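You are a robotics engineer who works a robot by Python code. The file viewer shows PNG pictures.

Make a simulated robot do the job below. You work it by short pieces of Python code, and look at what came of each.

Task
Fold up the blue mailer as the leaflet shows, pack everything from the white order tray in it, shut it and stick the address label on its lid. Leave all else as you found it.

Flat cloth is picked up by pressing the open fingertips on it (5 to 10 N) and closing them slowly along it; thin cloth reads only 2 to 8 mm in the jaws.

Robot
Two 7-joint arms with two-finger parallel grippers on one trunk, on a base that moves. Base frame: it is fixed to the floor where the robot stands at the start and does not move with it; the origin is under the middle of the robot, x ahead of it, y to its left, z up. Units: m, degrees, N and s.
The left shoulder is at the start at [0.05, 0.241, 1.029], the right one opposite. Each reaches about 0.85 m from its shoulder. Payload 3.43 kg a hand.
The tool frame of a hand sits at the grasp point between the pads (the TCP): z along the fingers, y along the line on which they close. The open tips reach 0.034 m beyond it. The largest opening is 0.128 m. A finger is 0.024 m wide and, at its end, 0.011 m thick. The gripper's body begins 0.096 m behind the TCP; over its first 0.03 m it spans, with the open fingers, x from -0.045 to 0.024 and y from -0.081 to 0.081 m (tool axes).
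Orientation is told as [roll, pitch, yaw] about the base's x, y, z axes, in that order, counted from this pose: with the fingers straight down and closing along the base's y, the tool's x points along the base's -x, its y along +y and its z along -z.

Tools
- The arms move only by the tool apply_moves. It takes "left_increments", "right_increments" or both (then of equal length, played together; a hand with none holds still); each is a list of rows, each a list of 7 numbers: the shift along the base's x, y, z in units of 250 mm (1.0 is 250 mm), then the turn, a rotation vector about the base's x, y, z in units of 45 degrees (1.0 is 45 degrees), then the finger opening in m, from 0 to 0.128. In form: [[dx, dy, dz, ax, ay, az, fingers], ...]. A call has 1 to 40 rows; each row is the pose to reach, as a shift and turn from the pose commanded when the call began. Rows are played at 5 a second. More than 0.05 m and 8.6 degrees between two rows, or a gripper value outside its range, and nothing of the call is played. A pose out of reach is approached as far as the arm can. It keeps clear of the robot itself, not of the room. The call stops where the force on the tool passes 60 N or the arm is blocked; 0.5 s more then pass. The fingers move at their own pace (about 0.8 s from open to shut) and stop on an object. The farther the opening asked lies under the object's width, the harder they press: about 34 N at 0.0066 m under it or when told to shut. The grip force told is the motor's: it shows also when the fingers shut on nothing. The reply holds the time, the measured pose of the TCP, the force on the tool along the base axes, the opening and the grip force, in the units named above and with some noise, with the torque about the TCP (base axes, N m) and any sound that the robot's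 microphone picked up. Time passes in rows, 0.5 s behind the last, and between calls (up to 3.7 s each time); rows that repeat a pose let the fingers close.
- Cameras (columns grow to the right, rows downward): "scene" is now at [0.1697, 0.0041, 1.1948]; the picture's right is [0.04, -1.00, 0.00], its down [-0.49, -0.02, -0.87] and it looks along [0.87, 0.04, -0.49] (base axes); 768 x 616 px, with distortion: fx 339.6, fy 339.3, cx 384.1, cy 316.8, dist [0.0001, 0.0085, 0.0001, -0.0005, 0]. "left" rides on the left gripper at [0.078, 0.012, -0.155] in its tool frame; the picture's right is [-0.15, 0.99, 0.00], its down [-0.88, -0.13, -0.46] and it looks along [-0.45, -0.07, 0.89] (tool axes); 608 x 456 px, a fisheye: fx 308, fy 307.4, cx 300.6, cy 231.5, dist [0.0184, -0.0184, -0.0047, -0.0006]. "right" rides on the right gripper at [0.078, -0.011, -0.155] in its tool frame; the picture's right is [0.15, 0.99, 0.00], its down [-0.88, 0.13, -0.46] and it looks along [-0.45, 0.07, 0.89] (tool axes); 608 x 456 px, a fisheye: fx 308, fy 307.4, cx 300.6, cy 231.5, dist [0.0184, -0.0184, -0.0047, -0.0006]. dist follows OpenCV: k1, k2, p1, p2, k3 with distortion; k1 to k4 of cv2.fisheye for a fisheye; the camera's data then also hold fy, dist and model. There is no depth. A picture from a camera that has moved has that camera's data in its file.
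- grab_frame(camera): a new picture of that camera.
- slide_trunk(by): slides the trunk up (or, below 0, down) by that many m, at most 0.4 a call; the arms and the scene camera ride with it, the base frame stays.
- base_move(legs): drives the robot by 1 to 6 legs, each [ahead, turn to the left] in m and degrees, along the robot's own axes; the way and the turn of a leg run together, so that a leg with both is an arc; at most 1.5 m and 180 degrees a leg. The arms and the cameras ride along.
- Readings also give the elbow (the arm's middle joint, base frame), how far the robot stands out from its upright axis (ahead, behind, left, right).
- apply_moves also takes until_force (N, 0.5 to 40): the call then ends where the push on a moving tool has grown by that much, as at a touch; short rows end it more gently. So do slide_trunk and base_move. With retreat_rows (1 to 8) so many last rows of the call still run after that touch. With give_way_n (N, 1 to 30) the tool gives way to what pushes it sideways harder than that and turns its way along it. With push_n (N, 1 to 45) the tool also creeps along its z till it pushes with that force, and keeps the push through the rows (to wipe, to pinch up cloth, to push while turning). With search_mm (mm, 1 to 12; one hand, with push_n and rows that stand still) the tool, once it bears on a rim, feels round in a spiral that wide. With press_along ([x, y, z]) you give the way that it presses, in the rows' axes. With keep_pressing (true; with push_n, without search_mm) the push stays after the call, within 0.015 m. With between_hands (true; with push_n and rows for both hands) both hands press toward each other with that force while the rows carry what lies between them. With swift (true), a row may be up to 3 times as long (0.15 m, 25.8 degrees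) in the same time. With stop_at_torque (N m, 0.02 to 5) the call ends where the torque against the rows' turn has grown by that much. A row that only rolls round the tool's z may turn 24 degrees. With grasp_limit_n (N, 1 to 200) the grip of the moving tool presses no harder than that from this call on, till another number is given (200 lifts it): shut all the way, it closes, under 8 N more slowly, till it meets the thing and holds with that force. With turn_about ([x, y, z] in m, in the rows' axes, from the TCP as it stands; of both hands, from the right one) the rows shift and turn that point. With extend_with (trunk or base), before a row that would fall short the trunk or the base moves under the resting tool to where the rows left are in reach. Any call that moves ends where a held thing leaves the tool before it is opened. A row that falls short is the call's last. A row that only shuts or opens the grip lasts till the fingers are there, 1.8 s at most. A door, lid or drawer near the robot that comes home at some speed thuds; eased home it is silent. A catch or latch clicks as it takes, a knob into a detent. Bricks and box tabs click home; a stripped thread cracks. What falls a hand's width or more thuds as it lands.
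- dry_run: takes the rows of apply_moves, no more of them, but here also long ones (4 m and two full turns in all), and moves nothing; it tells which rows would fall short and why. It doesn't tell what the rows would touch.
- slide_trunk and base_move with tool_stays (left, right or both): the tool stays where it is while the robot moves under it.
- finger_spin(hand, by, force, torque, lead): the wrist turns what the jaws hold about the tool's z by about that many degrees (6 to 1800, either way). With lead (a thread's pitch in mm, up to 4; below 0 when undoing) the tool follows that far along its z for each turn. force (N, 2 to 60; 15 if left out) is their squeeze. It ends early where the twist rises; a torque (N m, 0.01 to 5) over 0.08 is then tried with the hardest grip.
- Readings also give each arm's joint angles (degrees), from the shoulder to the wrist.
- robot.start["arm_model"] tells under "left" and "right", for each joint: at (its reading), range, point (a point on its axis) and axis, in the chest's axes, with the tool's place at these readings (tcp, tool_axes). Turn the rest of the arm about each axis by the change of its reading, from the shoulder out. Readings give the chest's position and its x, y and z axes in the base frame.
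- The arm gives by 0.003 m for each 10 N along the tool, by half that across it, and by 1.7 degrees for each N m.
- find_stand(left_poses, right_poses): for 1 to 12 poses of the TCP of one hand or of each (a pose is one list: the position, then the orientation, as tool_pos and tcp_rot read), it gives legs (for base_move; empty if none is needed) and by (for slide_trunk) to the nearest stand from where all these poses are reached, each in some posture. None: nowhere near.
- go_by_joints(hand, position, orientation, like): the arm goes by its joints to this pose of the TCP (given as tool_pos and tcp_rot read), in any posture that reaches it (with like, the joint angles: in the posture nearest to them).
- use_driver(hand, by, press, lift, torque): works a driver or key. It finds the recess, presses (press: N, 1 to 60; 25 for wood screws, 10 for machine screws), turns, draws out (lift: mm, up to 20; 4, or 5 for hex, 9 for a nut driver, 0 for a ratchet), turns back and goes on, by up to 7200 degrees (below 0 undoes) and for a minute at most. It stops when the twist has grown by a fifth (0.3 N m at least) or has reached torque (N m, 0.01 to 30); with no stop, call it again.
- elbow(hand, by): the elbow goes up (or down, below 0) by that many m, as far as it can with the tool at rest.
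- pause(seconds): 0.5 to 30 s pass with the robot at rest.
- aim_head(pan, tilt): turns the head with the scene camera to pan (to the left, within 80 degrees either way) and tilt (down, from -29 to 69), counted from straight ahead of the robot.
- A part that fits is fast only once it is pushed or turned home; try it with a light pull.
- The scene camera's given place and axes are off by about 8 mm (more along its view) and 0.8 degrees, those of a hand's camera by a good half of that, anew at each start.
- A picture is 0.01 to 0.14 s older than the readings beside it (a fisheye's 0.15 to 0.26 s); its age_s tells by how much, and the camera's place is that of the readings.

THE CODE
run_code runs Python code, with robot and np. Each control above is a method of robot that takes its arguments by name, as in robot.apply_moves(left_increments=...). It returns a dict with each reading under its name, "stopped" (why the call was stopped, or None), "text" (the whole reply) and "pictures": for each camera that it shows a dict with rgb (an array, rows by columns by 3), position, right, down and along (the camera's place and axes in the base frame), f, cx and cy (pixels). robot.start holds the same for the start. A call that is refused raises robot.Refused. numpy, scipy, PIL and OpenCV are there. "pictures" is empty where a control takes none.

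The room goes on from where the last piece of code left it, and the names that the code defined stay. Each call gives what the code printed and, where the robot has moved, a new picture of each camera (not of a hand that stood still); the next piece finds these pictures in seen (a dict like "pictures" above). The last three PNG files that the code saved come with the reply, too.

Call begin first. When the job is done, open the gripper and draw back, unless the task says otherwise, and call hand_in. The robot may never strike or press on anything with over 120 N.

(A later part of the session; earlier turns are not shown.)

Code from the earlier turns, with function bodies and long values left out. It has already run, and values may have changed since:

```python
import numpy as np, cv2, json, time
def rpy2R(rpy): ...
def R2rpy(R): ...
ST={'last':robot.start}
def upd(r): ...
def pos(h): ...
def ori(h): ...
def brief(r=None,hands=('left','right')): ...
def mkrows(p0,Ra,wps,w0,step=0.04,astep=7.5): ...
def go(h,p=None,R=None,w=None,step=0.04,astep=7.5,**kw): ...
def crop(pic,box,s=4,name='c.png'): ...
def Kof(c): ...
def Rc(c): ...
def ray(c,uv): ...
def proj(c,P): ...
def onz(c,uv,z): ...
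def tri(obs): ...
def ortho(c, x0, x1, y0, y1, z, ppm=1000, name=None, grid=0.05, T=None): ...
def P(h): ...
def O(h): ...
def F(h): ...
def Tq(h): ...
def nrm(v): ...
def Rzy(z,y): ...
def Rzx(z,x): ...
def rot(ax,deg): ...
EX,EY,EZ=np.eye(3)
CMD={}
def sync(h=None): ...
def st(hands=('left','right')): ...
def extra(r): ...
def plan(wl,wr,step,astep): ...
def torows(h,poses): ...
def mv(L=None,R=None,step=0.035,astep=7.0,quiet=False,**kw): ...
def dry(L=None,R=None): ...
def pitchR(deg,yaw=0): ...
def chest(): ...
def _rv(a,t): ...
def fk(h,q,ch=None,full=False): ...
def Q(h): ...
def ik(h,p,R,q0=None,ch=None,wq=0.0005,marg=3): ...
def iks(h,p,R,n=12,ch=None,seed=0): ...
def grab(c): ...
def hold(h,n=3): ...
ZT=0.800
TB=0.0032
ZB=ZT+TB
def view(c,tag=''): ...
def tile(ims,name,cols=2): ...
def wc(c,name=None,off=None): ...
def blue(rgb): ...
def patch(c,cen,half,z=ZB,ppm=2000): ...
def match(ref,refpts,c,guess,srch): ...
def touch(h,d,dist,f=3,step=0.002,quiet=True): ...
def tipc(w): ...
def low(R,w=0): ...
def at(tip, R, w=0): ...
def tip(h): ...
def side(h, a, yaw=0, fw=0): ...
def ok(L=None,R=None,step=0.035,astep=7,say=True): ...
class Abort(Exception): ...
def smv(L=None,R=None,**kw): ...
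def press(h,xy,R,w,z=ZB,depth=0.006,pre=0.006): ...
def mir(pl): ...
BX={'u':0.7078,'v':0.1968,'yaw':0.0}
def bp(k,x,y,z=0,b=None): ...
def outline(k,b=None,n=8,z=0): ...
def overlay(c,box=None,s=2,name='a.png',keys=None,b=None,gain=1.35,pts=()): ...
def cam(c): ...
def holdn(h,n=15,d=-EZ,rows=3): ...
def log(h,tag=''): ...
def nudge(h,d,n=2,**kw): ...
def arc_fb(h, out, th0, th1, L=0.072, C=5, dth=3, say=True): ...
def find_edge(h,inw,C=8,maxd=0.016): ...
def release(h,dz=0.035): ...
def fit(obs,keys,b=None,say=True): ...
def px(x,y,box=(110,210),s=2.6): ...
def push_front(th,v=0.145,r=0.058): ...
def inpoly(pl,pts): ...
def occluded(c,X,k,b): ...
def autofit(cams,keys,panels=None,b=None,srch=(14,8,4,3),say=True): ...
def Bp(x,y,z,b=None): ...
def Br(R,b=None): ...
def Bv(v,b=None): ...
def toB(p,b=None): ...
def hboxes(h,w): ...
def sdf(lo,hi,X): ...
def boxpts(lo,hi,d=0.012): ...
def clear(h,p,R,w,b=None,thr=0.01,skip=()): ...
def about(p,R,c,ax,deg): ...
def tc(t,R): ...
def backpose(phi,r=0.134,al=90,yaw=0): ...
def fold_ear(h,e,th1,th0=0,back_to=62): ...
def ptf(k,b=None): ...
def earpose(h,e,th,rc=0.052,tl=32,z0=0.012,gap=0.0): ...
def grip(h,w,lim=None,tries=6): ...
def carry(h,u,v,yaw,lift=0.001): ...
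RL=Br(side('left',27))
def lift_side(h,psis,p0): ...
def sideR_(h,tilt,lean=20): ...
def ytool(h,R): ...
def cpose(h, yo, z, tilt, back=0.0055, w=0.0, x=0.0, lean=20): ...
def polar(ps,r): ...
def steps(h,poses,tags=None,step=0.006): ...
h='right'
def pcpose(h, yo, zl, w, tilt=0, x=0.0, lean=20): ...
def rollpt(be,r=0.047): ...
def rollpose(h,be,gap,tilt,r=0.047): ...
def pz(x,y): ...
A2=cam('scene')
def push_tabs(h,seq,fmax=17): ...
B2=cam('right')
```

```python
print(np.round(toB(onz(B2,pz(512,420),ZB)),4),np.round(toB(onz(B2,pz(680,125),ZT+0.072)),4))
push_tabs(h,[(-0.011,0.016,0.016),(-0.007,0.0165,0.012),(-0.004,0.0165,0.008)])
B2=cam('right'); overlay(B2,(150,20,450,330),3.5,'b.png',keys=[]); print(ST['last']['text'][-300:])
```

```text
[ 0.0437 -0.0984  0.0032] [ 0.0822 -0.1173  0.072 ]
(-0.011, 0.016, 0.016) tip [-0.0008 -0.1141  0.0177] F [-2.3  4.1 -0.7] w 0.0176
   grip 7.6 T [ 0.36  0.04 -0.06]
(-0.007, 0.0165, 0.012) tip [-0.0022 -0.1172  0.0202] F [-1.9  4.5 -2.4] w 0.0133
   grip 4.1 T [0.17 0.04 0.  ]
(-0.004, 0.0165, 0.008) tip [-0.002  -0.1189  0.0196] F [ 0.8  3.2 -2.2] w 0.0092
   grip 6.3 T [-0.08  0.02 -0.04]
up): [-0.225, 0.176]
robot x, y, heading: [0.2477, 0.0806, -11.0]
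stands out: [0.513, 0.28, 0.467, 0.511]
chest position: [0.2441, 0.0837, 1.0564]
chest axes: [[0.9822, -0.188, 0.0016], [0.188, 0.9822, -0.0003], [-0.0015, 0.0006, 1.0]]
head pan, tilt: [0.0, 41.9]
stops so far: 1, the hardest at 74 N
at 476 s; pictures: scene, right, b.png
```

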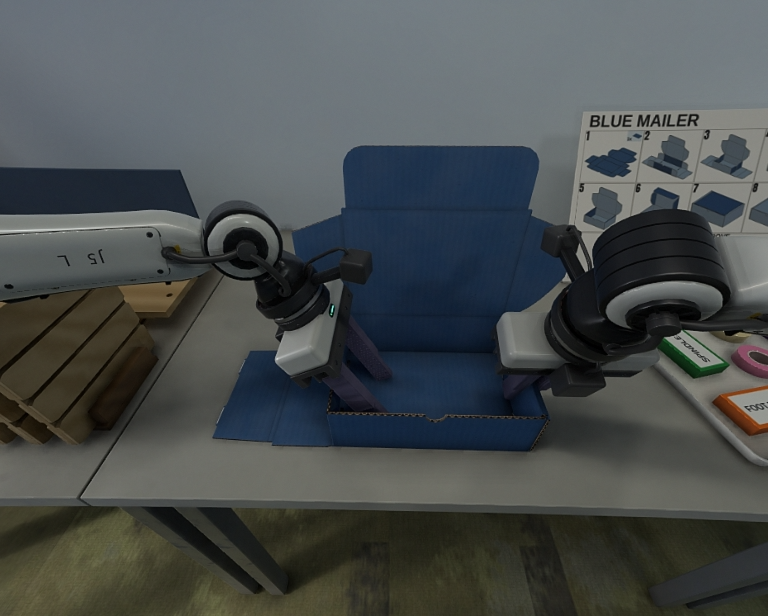

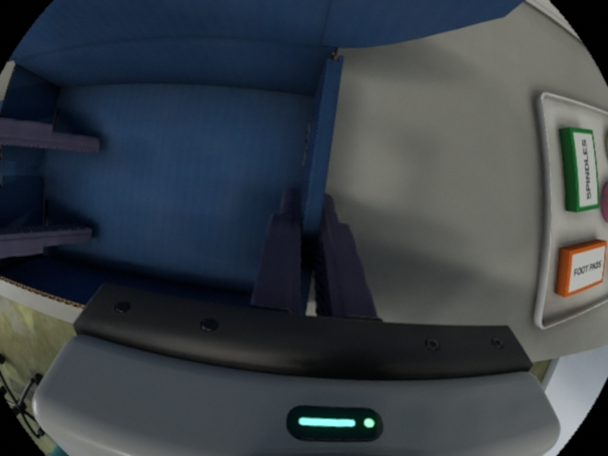

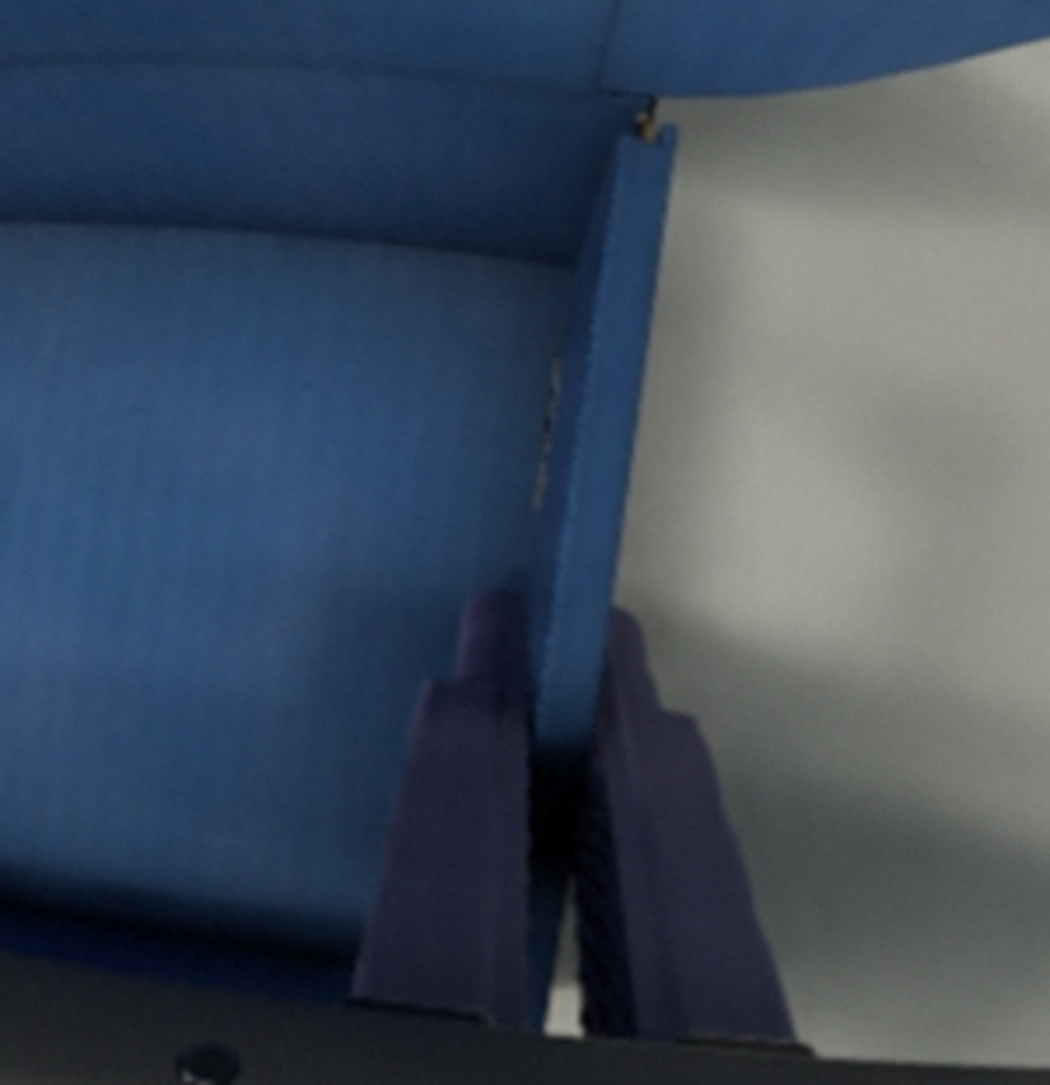

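```python
push_tabs(h,[(-0.004,0.014,0.008),(-0.004,0.012,0.008),(-0.0025,0.012,0.0045)],fmax=14)
B2=cam('right'); overlay(B2,(150,20,450,330),3.5,'b.png',keys=[]);
```

```text
(-0.004, 0.014, 0.008) tip [-0.0019 -0.1189  0.0193] F [0.4 3.6 1.2] w 0.0097
   grip 6.5 T [-0.03  0.03 -0.01]
(-0.004, 0.012, 0.008) tip [-0.0008 -0.1205  0.0186] F [-0.8  3.1  6.5] w 0.0098
  >> heard: click, click
   grip 6.6 T [-0.03  0.11 -0.02]
at 478 s; pictures: scene, b.png
```

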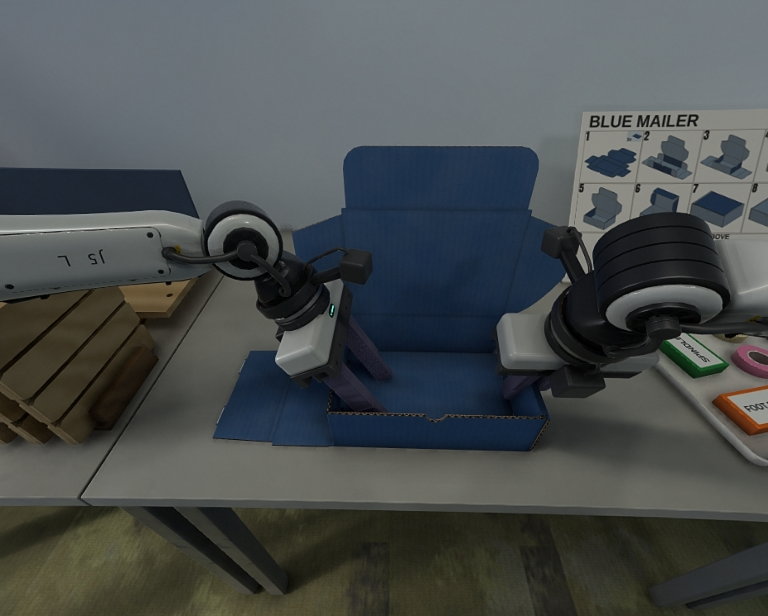

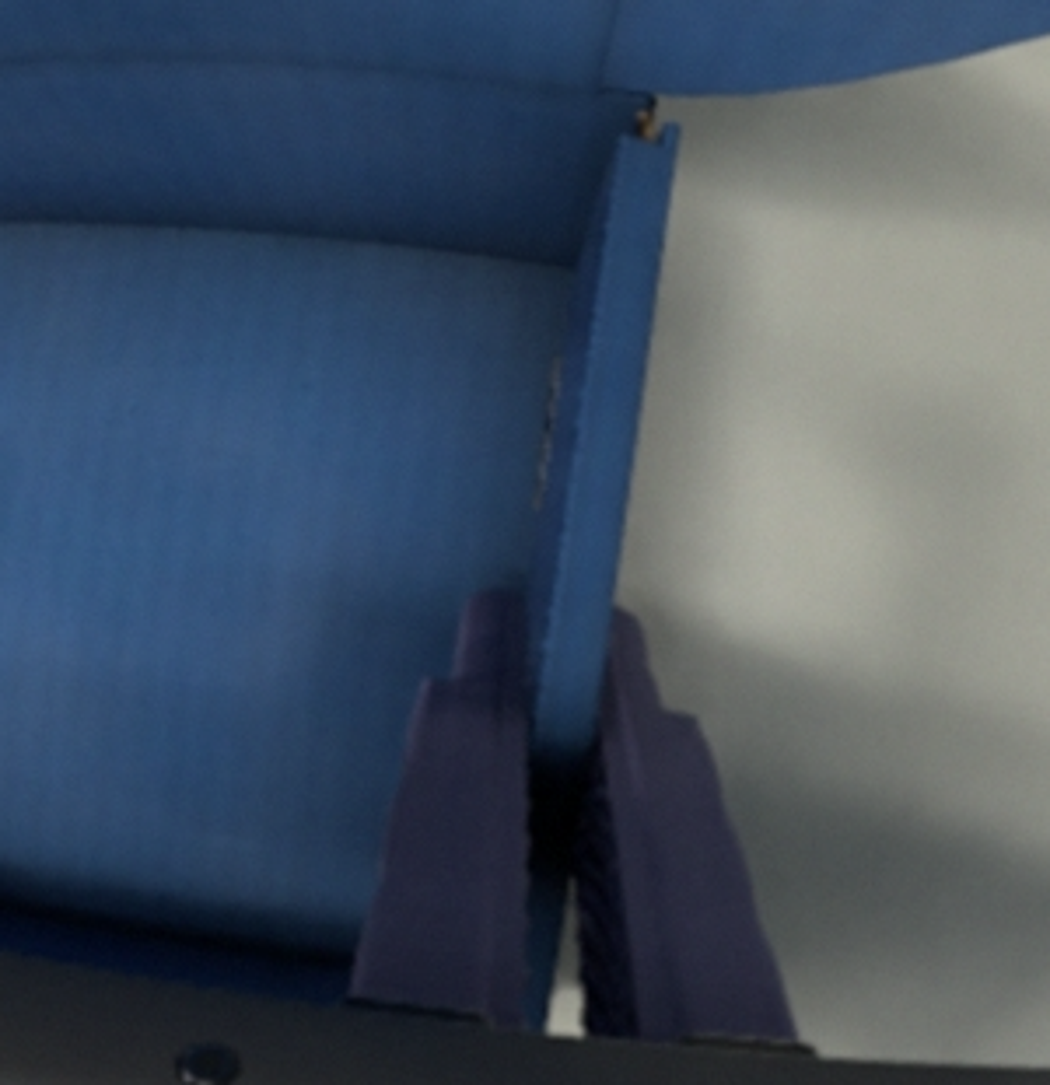

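```python
sync('right'); steps(h,[(CMD['right'][0],CMD['right'][1],0.008)])
release('left',0.05)
smv(L=[(at(Bp(-0.01,0.085,0.10),RL),)],quiet=True)
BX.update(sideR=90,brR=90,inR=90,beR=90,feR=90,v=BX['v']-0.002)
carry('right',0.675,0.045,0,lift=0.0005)
grip('right',0.03)
smv(R=[(CMD['right'][0]+[-0.025,0,0.075],)],quiet=True)
smv(L=[(at(Bp(0.0,0.24,0.10),RL),)],quiet=True)
A2=cam('scene'); B2=cam('right'); C2=cam('left')
autofit([A2,B2,C2],['u','v','yaw','back','lid','front','sideR','beL','feL'])
overlay(B2,None,1.8,'b.png');
```

```text
0 tip [-0.0008 -0.1205  0.0186] F [0.1 2.9 6.1] w 0.0098
released left [0.6661 0.1558 0.8444] [ 0.8  1.2 -0.2]
t 482.6 stopped: None
  r P [ 0.6613 -0.073   0.8501] err [-1.1  0.7 -0.9] [-0.1 -0.   0. ] F [-0.5  1.8  4.4] w 0.0098 gf 6.2 q [  89   57  -86  128 -107   86   72]
right width 0.0302 grip 0.1
{'u': 0.6775, 'v': 0.047, 'yaw': 0.2, 'back': 86.6, 'lid': -1.3, 'front': 90.6, 'sideR': 87.8, 'beL': 88.3, 'feL': 89.6} med 0.05 {'front': 93, 'lid': 1, 'tuck': 59, 'feL': 31, 'beL': 46, 'sideL': 56, 'inL': 140, 'wingL': 84, 'sideR': 16, 'wingR': 43}
at 487 s; pictures: scene, right, left, b.png
```

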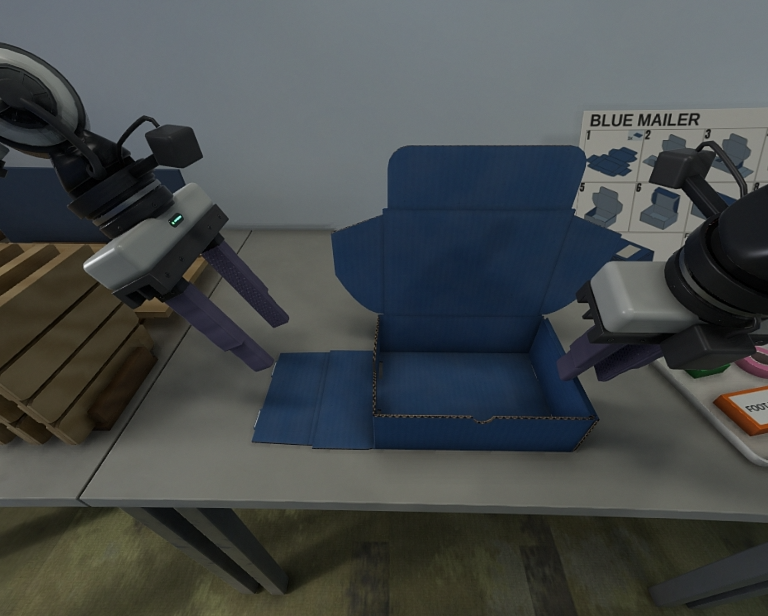

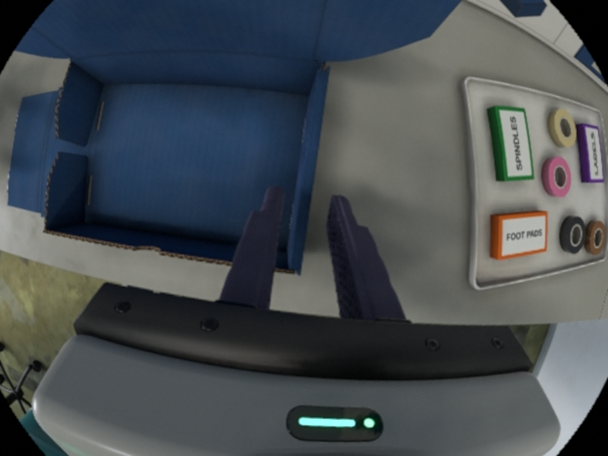

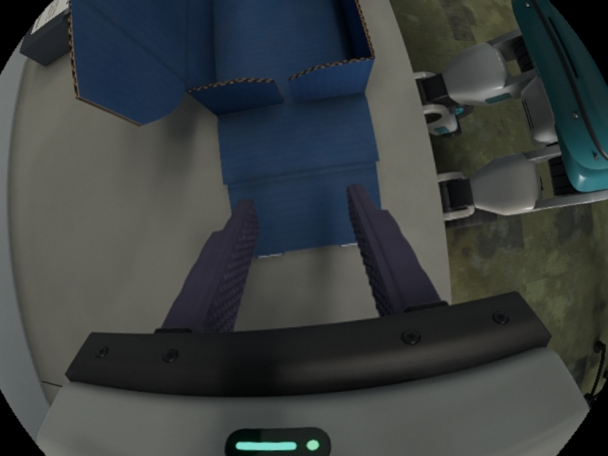

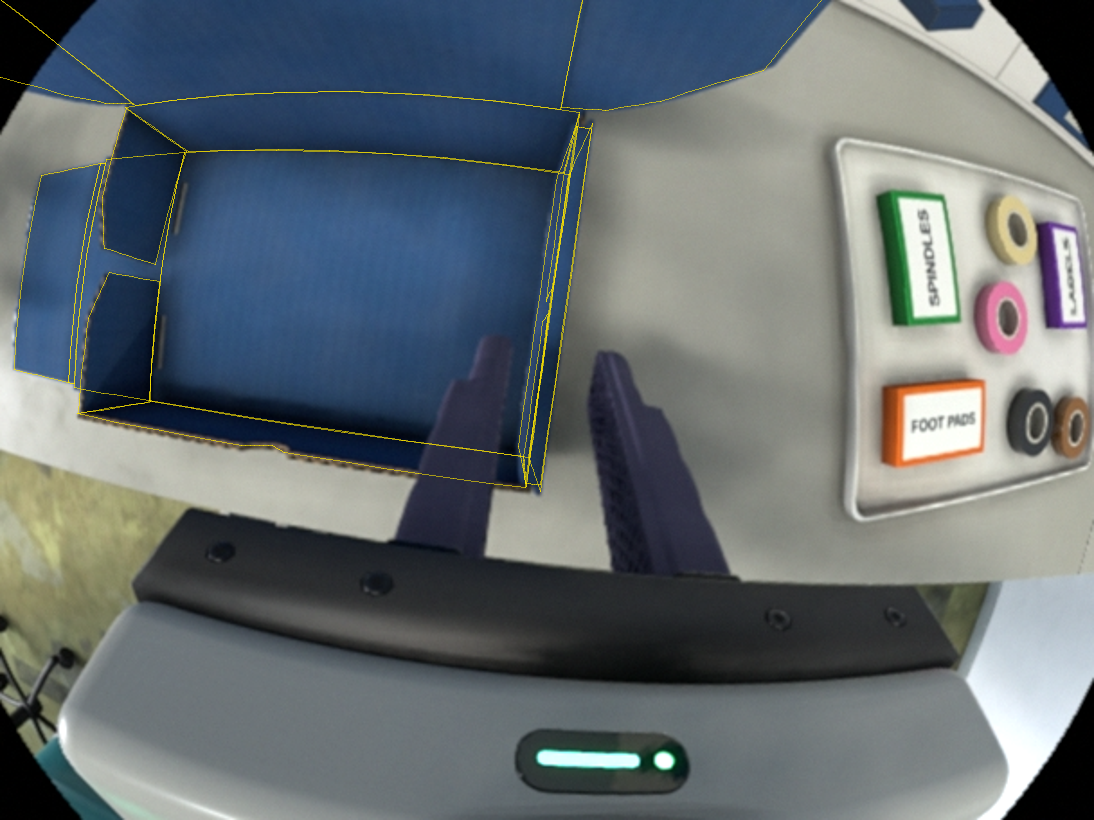

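```python
sync()
RR=Br(side('right',27))
path=[(at(Bp(-0.015,-0.11,0.11),RR),RR,0.06),(at(Bp(-0.01,-0.065,0.10),RR),RR),(at(Bp(-0.01,-0.052,0.04),RR),RR)]
for q in path: print(clear('right',q[0],q[1],0.06))
print(clear('right',at(Bp(-0.01,-0.05,0.0032),RR),RR,0.06))
smv(R=path,step=0.025,quiet=True); grip('right',0.06)
press('right',Bp(-0.01,-0.05,0)[:2],RR,0.06,depth=0); holdn('right',24,rows=4)
h='left'; RS=sideR_(h,0)
smv(L=[(at(Bp(0.011,0.289,0.045),RS),RS,0.0)],quiet=True); grip('left',0.0,200)
A2=cam('scene'); C2=cam('left')
autofit([C2],['u','v'],panels=['inL','sideL'])
overlay(C2,None,1.8,'b.png'); print(clear('left',at(Bp(0.011,0.289,0.0),RS),RS,0))
```

```text
[]
[]
[]
['tipa-base 0', 'tipa-table 3', 'tipb-base 0', 'tipb-table 3']
right width 0.0604 grip 0.1
right touch at z 0.8027 True F [0.4 0.4 0.2]
t 494.8 stopped: None
  r P [ 0.668 -0.019  0.838] err [0. 0. 0.] [0. 0. 0.] F [-3.5 -3.5 24.3] w 0.0604 gf 0.2 q [ 79  56 -79 108 -78  72 -40]
left width 0.0001 grip 26.2
{'u': 0.6759, 'v': 0.048} med 0.53 {'inL': 41, 'sideL': 28}
['tipa-inL 6', 'tipa-table 0', 'tipb-table 0']
at 500 s; pictures: scene, right, left, b.png
```

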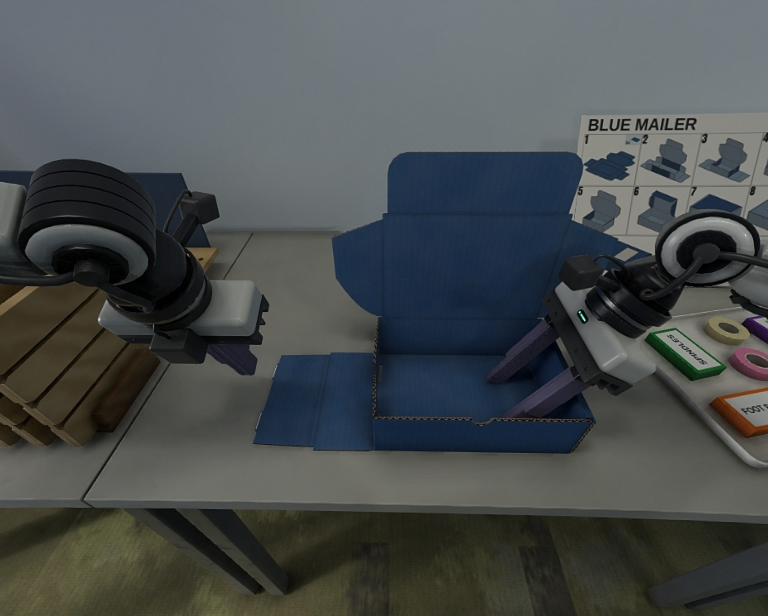

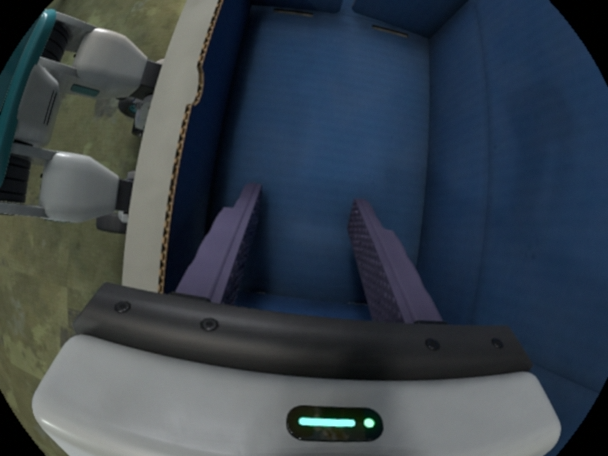

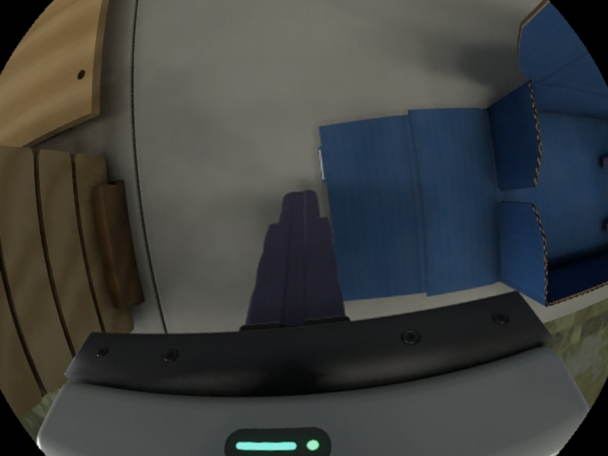

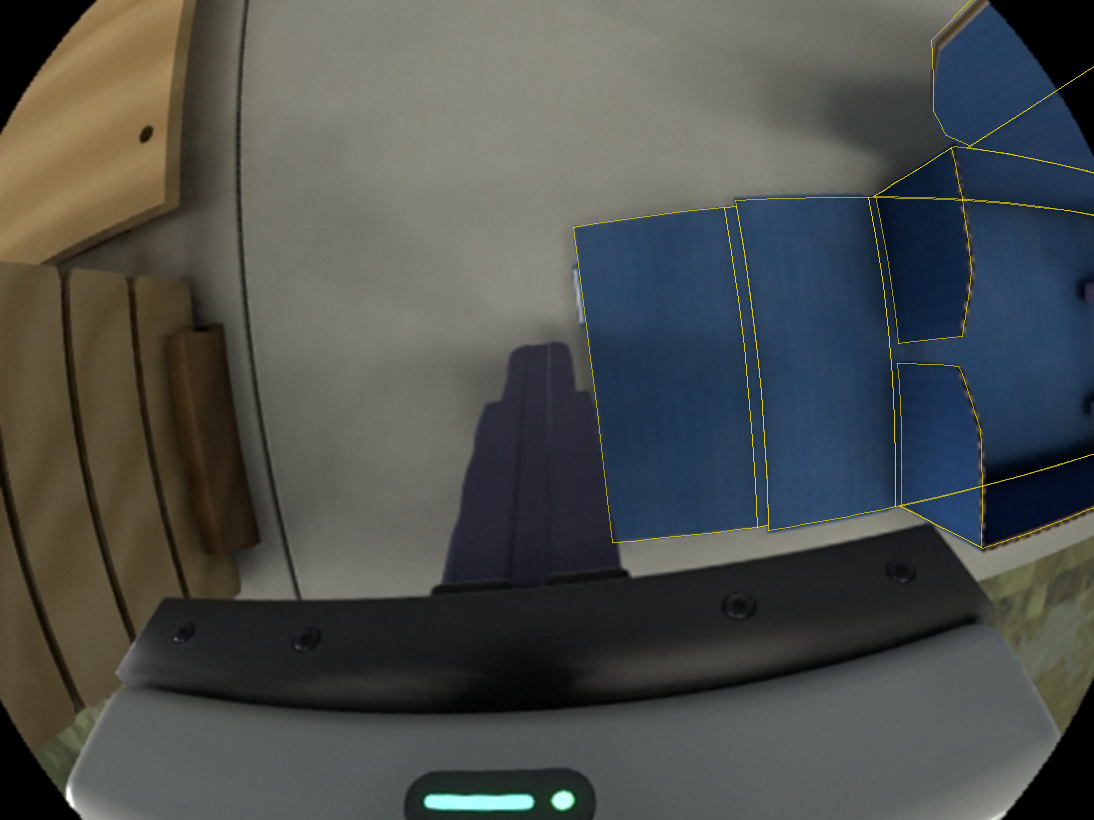

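```python
sync('left')
smv(L=[(at(Bp(0.011,0.286,0.012),RS),RS),(at(Bp(0.011,0.286,0.001),RS),),(None,),(None,)],step=0.012,quiet=True); log('left')
find_edge('left',Bv(-EY),C=4.5,maxd=0.012)
print(toB(tip('left')))
p0=CMD['left'][0]+EZ*0.001
lift_side('left',[1,2.5,5,8,12,16,20,24],p0)
smv(L=[(CMD['left'][0]+Bv([0,0.012,-0.012]),),(at(Bp(0.005,0.296,0.03),RS),),(None,)],step=0.008,quiet=True)
A2=cam('scene'); C2=cam('left')
BX.update(sideL=0,brL=4,inL=4); autofit([A2,C2],['sideL','inL'],panels=['sideL','inL'],srch=(6,4,3))
e=toB(bp('inL',0,0.270,-TB/2)); print('edge',e)
overlay(A2,(200,280,450,480),4,'b.png');
```

```text
l tip [0.6853 0.3334 0.806 ] low 0.8019 err [-0.5 -0.7  0.9] F [-0.3 -0.6 -0.3] | other F [-2.7 -3.5 24. ]
on table l tip [0.686  0.3334 0.8047] low 0.8006 err [ 0.2 -0.6  2. ] F [0.4 0.2 2.4] | other F [-3.7 -4.4 24.2]
at edge l tip [0.6855 0.327  0.805 ] low 0.8008 err [-0.2  4.3  2.3] F [-2.9 10.   5.1] | other F [-1.9 -3.6 23.6]
[0.0105 0.279  0.005 ]
psi 1 C 8.4 T -0.1 [0.0106 0.2787 0.0053]
psi 2.5 C 8.9 T -0.2 [0.0088 0.2785 0.0081]
psi 5 C 9.6 T 0.8 [0.0104 0.2764 0.0151]
psi 8 C 8.8 T 0.1 [0.0102 0.2759 0.0232]
psi 12 C 8.6 T 0.3 [0.0103 0.2708 0.0347]
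psi 16 C 6.4 T -0.4 [0.0103 0.2687 0.0427]
psi 20 C 5.2 T 0.3 [0.0111 0.2636 0.0536]
psi 24 C 3.0 T 0.7 [0.01   0.2578 0.0619]
{'sideL': 2.7, 'inL': -4.1} med 0.01 {'sideL': 55, 'inL': 105}
edge [-0.      0.2699  0.0075]
at 519 s; pictures: scene, left, b.png
```

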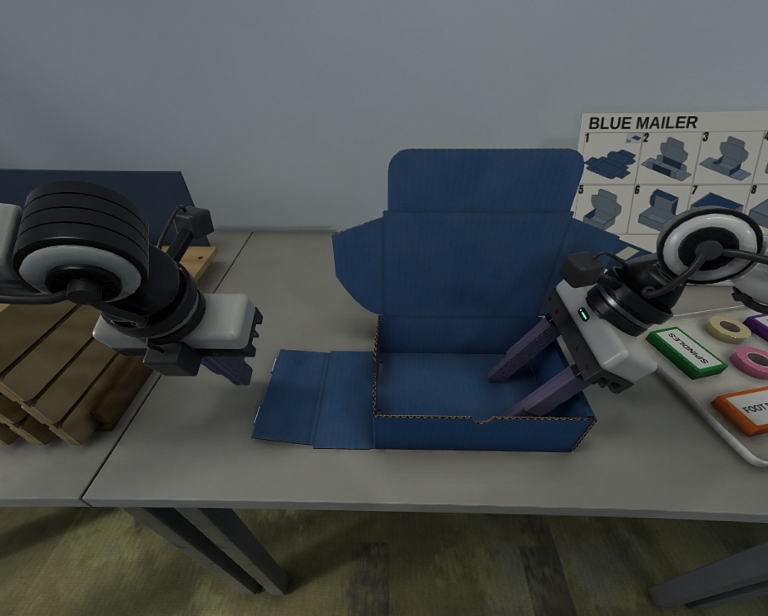

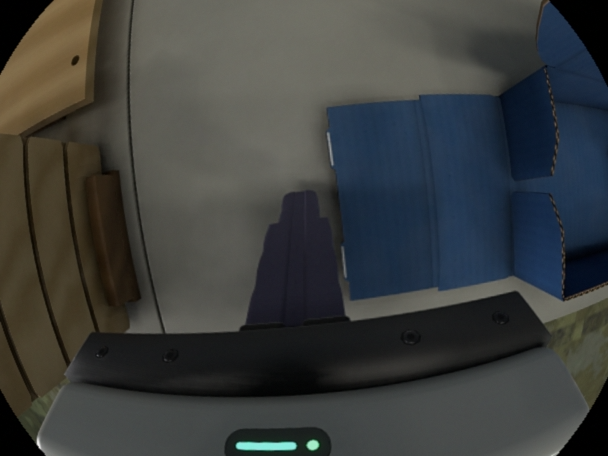

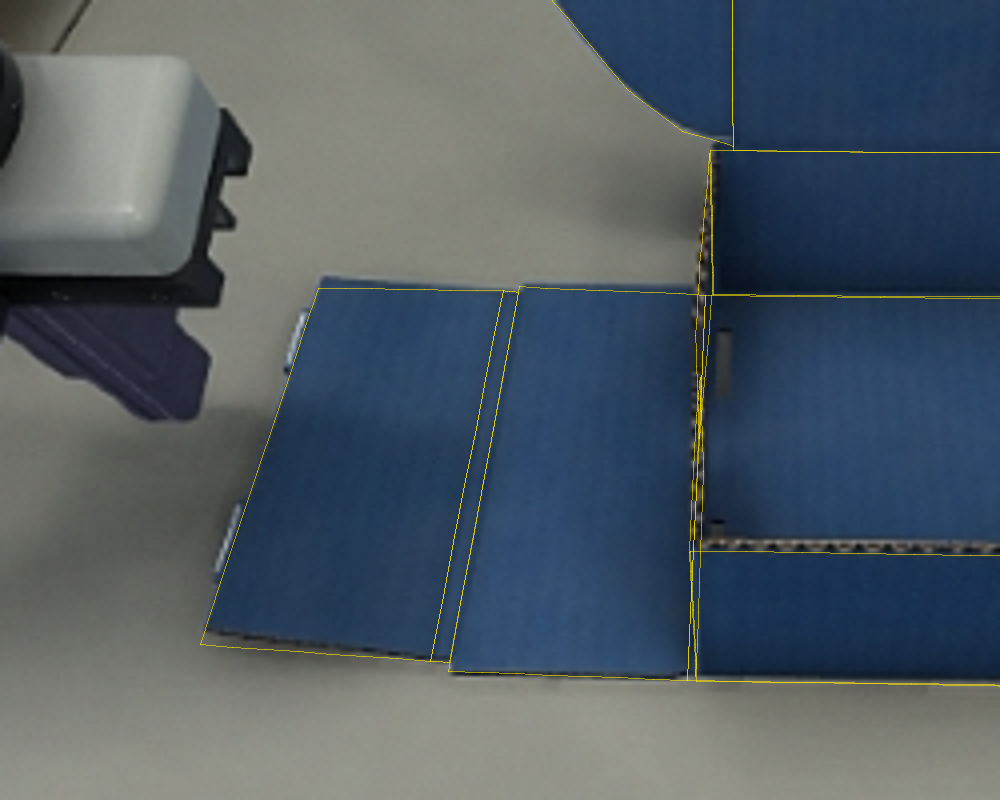

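```python
BX.update(sideL=0,brL=4,inL=4); autofit([C2],['u','v'],panels=['sideL','feL','beL','front'],srch=(5,3)); autofit([A2,C2],['inL'],panels=['inL'],srch=(5,3))
e=toB(bp('inL',0,0.270,-TB/2)); print('edge',e)
sync('left')
smv(L=[cpose(h,0.158,0.011,0),(None,)],step=0.008,quiet=True); log(h)
sch=[(4.2,0.150,0),(4.8,0.1475,0),(8,0.146,0),(12,0.1445,4),(17,0.143,9),(23,0.141,15),(30,0.139,20),(38,0.136,22),(46,0.133,22)]
print([clear(h,*cpose(h,*polar(ps,r),t),0,skip=('inL','table')) for ps,r,t in sch])
steps(h,[cpose(h,*polar(ps,r),t) for ps,r,t in sch],sch)
```

```text
{'u': 0.6761, 'v': 0.0484} med 0.12 {'sideL': 28, 'feL': 13, 'beL': 13, 'front': 12}
{'inL': 2.2} med 0.03 {'inL': 105}
edge [0.     0.2698 0.0081]
 l tip [0.6747 0.3367 0.806 ] low 0.8018 err [-2.5 -0.8  0.1] F [ 1.  -0.3  0.1] | other F [-3.5 -3.4 23.9]
[[], [], [], [], [], [], [], [], []]
(4.2, 0.15, 0) tip [0.0001 0.2808 0.0055] F [-0.6  0.9 -0.3] w 0.0001
(4.8, 0.1475, 0) tip [0.0006 0.2777 0.0064] F [-1.6  0.4  0.2] w 0.0001
(8, 0.146, 0) tip [-0.      0.2766  0.0148] F [0.1 5.1 0.8] w 0.0001
(12, 0.1445, 4) tip [0.0001 0.2714 0.0237] F [-0.8  4.9  0.2] w 0.0001
(17, 0.143, 9) tip [0.0011 0.269  0.035 ] F [0.  3.3 1.3] w 0.0001
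(23, 0.141, 15) tip [0.0002 0.2607 0.0482] F [-0.5  2.9  1.9] w 0.0001
(30, 0.139, 20) tip [0.0009 0.2476 0.0624] F [ 0.   2.3 -0.1] w 0.0001
(38, 0.136, 22) tip [-0.      0.235   0.0758] F [0.1 3.2 0.7] w 0.0001
(46, 0.133, 22) tip [-0.0004  0.219   0.0862] F [-1.5  2.7  1.4] w 0.0001
at 529 s; pictures: scene, left
```

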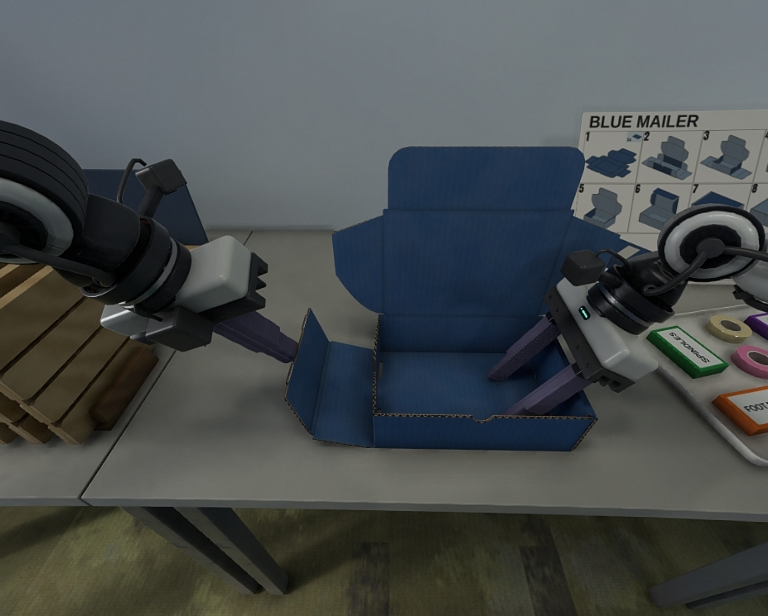

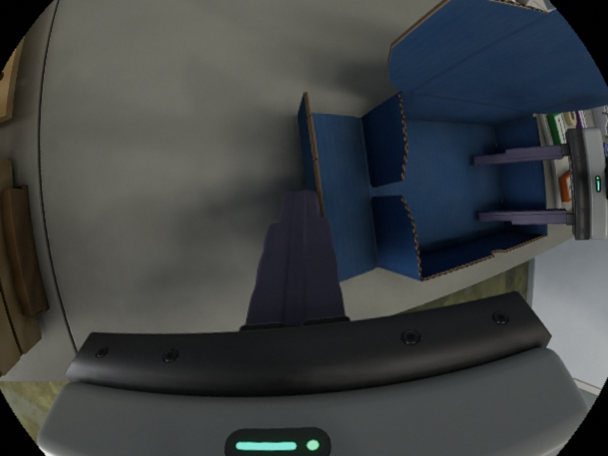

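```python
sch=[(54,0.128,20),(63,0.128,17),(72,0.128,14),(81,0.128,10),(90,0.128,7),(98,0.128,4),(106,0.128,2)]
steps(h,[cpose(h,*polar(ps,r),t,back=0) for ps,r,t in sch],sch,step=0.008)
A2=cam('scene'); C2=cam('left')
BX.update(sideL=82,brL=30,inL=30)
overlay(A2,(280,240,580,470),4,'a.png');overlay(C2,(150,50,480,330),3.3,'b.png');
```

```text
(54, 0.128, 20) tip [-0.0016  0.2043  0.0992] F [1.6 2.7 0.9] w 0.0001
(63, 0.128, 17) tip [-0.0011  0.188   0.1098] F [0.1 1.4 1. ] w 0.0001
(72, 0.128, 14) tip [-0.002   0.1693  0.1181] F [ 0.6  1.6 -0.4] w 0.0001
(81, 0.128, 10) tip [-0.0017  0.1498  0.1247] F [-1.7  0.8 -0.1] w 0.0001
(90, 0.128, 7) tip [-0.0013  0.1305  0.1266] F [1.1 1.9 0.4] w 0.0001
(98, 0.128, 4) tip [-0.0009  0.1134  0.1259] F [0.5 0.7 0.5] w 0.0001
(106, 0.128, 2) tip [-0.0017  0.0954  0.1236] F [-0.3  0.5  0.9] w 0.0001
at 537 s; pictures: scene, left, a.png, b.png
```

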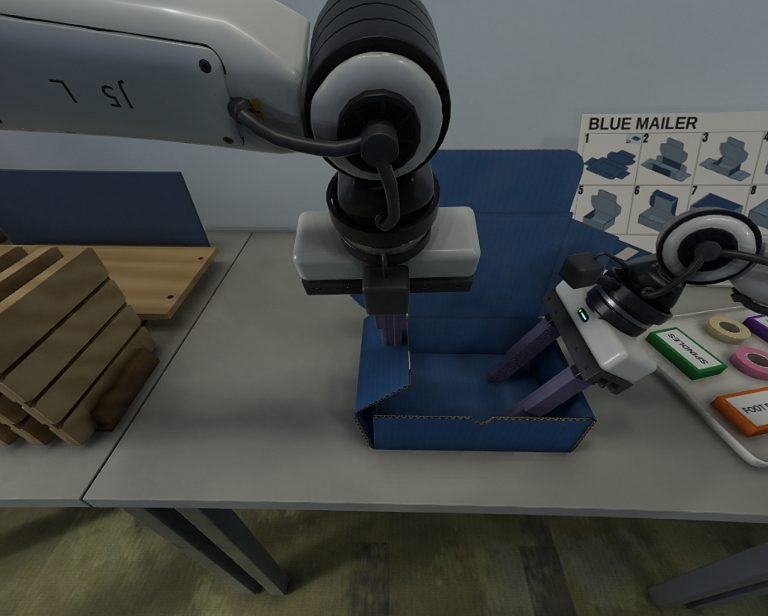

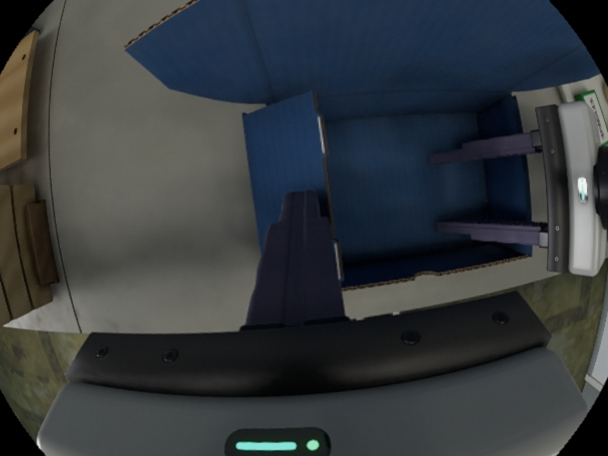

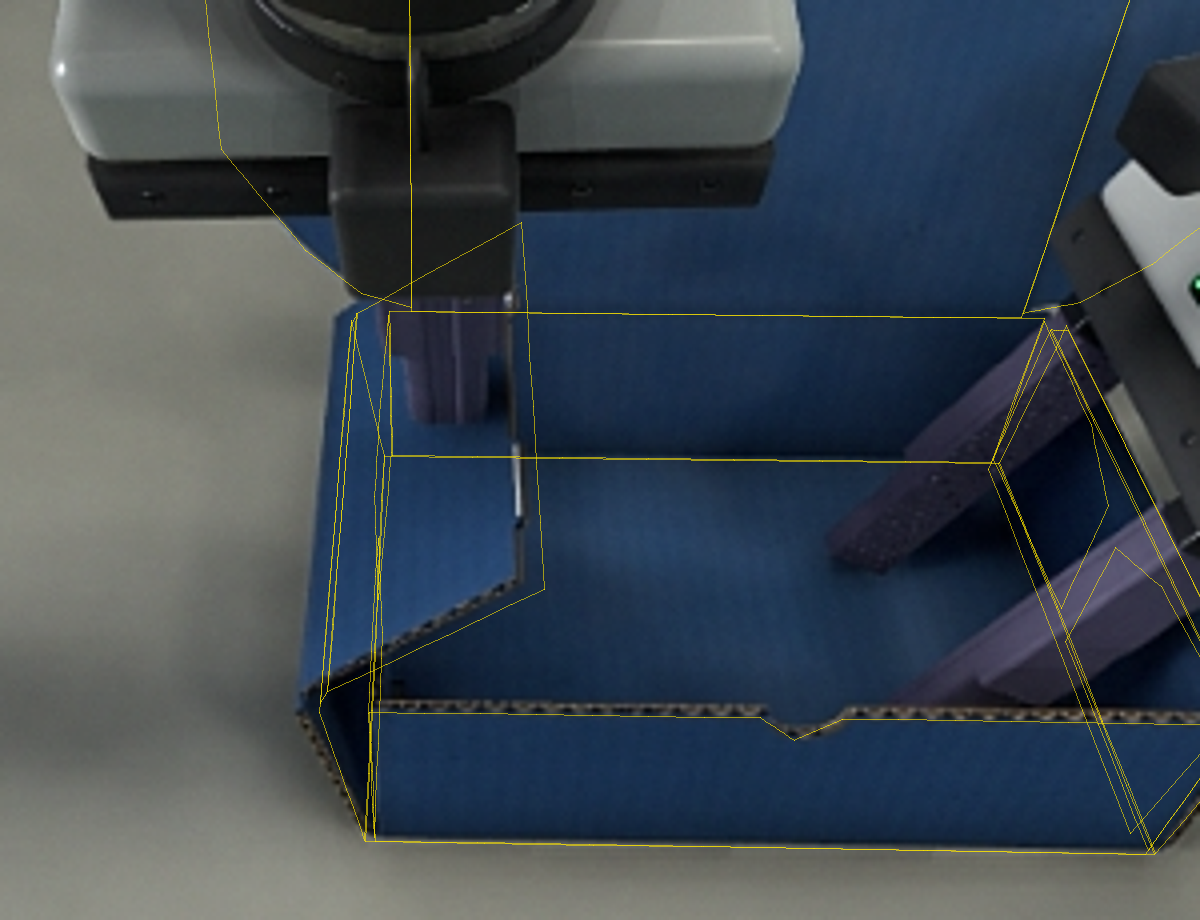

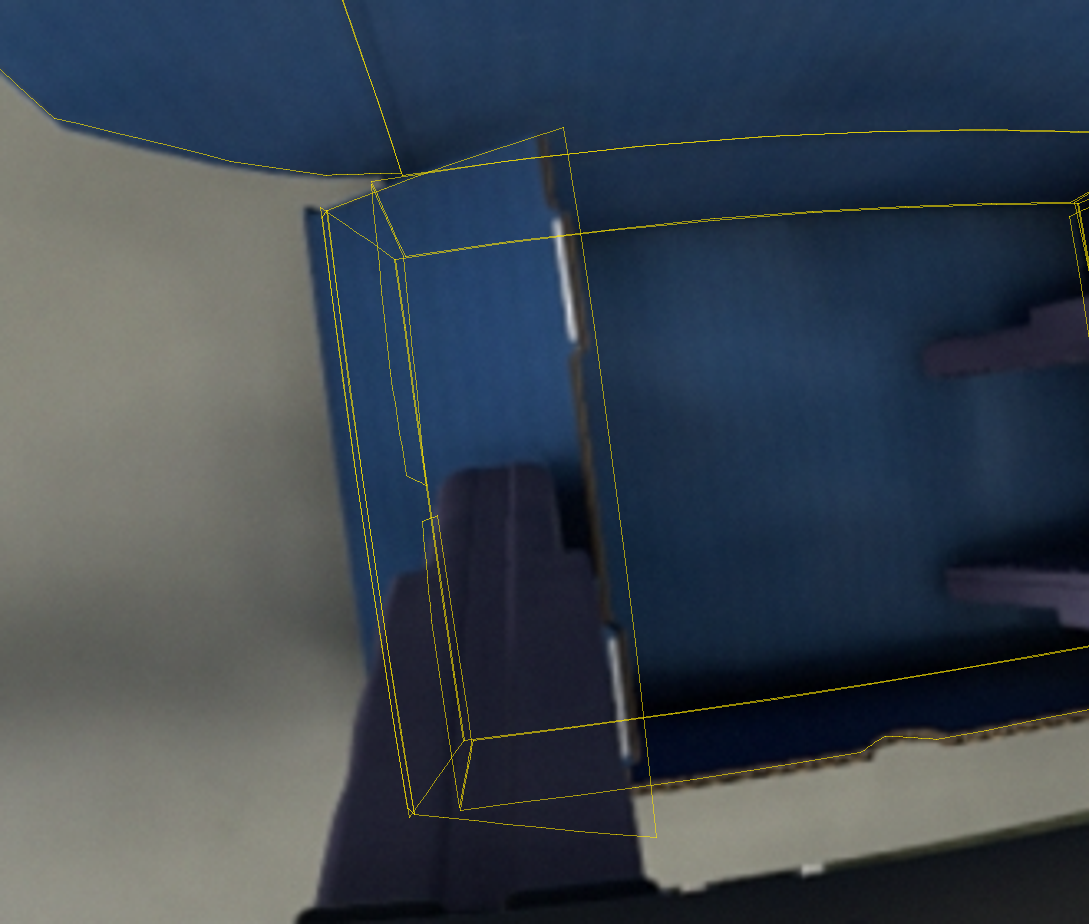

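```python
y,z=rollpt(61,0.050)
steps(h,[pcpose(h,-0.033,0.116,0.0),pcpose(h,y,z,0.0)])
steps(h,[pcpose(h,y+0.002,z,w) for w in(0.008,0.018,0.03,0.042,0.054,0.066)],step=0.003)
steps(h,[pcpose(h,*rollpt(be,0.049),0.066,t) for be,t in((70,-3),(80,-7))],step=0.004)
A2=cam('scene'); C2=cam('left')
BX.update(sideL=90,brL=40,inL=40)
overlay(A2,(280,240,580,470),4,'a.png');overlay(C2,(150,50,480,330),3.3,'b.png');
```

```text
0 tip [-0.0009  0.0864  0.1201] F [-1.9  1.   0.1] w 0.0001
1 tip [-0.0016  0.0753  0.1152] F [0.5 0.6 0.6] w 0.0001
0 tip [-0.0013  0.0808  0.1166] F [ 0.2 -0.9  1.4] w 0.0081
1 tip [-0.0014  0.0868  0.1153] F [ 1.3 -0.7  1.6] w 0.0181
2 tip [-0.0018  0.0919  0.1147] F [ 0.4 -0.5  1.7] w 0.03
3 tip [-0.0019  0.0972  0.1161] F [-0.4 -0.2  1.4] w 0.0423
4 tip [-0.0019  0.1017  0.1159] F [ 0.4 -0.7  0.9] w 0.0539
5 tip [-0.0024  0.1091  0.1151] F [0.4 0.5 0.8] w 0.0661
0 tip [-0.0017  0.103   0.1074] F [-1.5 -0.5  1.5] w 0.0661
1 tip [-0.0009  0.1012  0.0992] F [ 0.5 -1.   1.6] w 0.0661
at 547 s; pictures: scene, left, a.png, b.png
```

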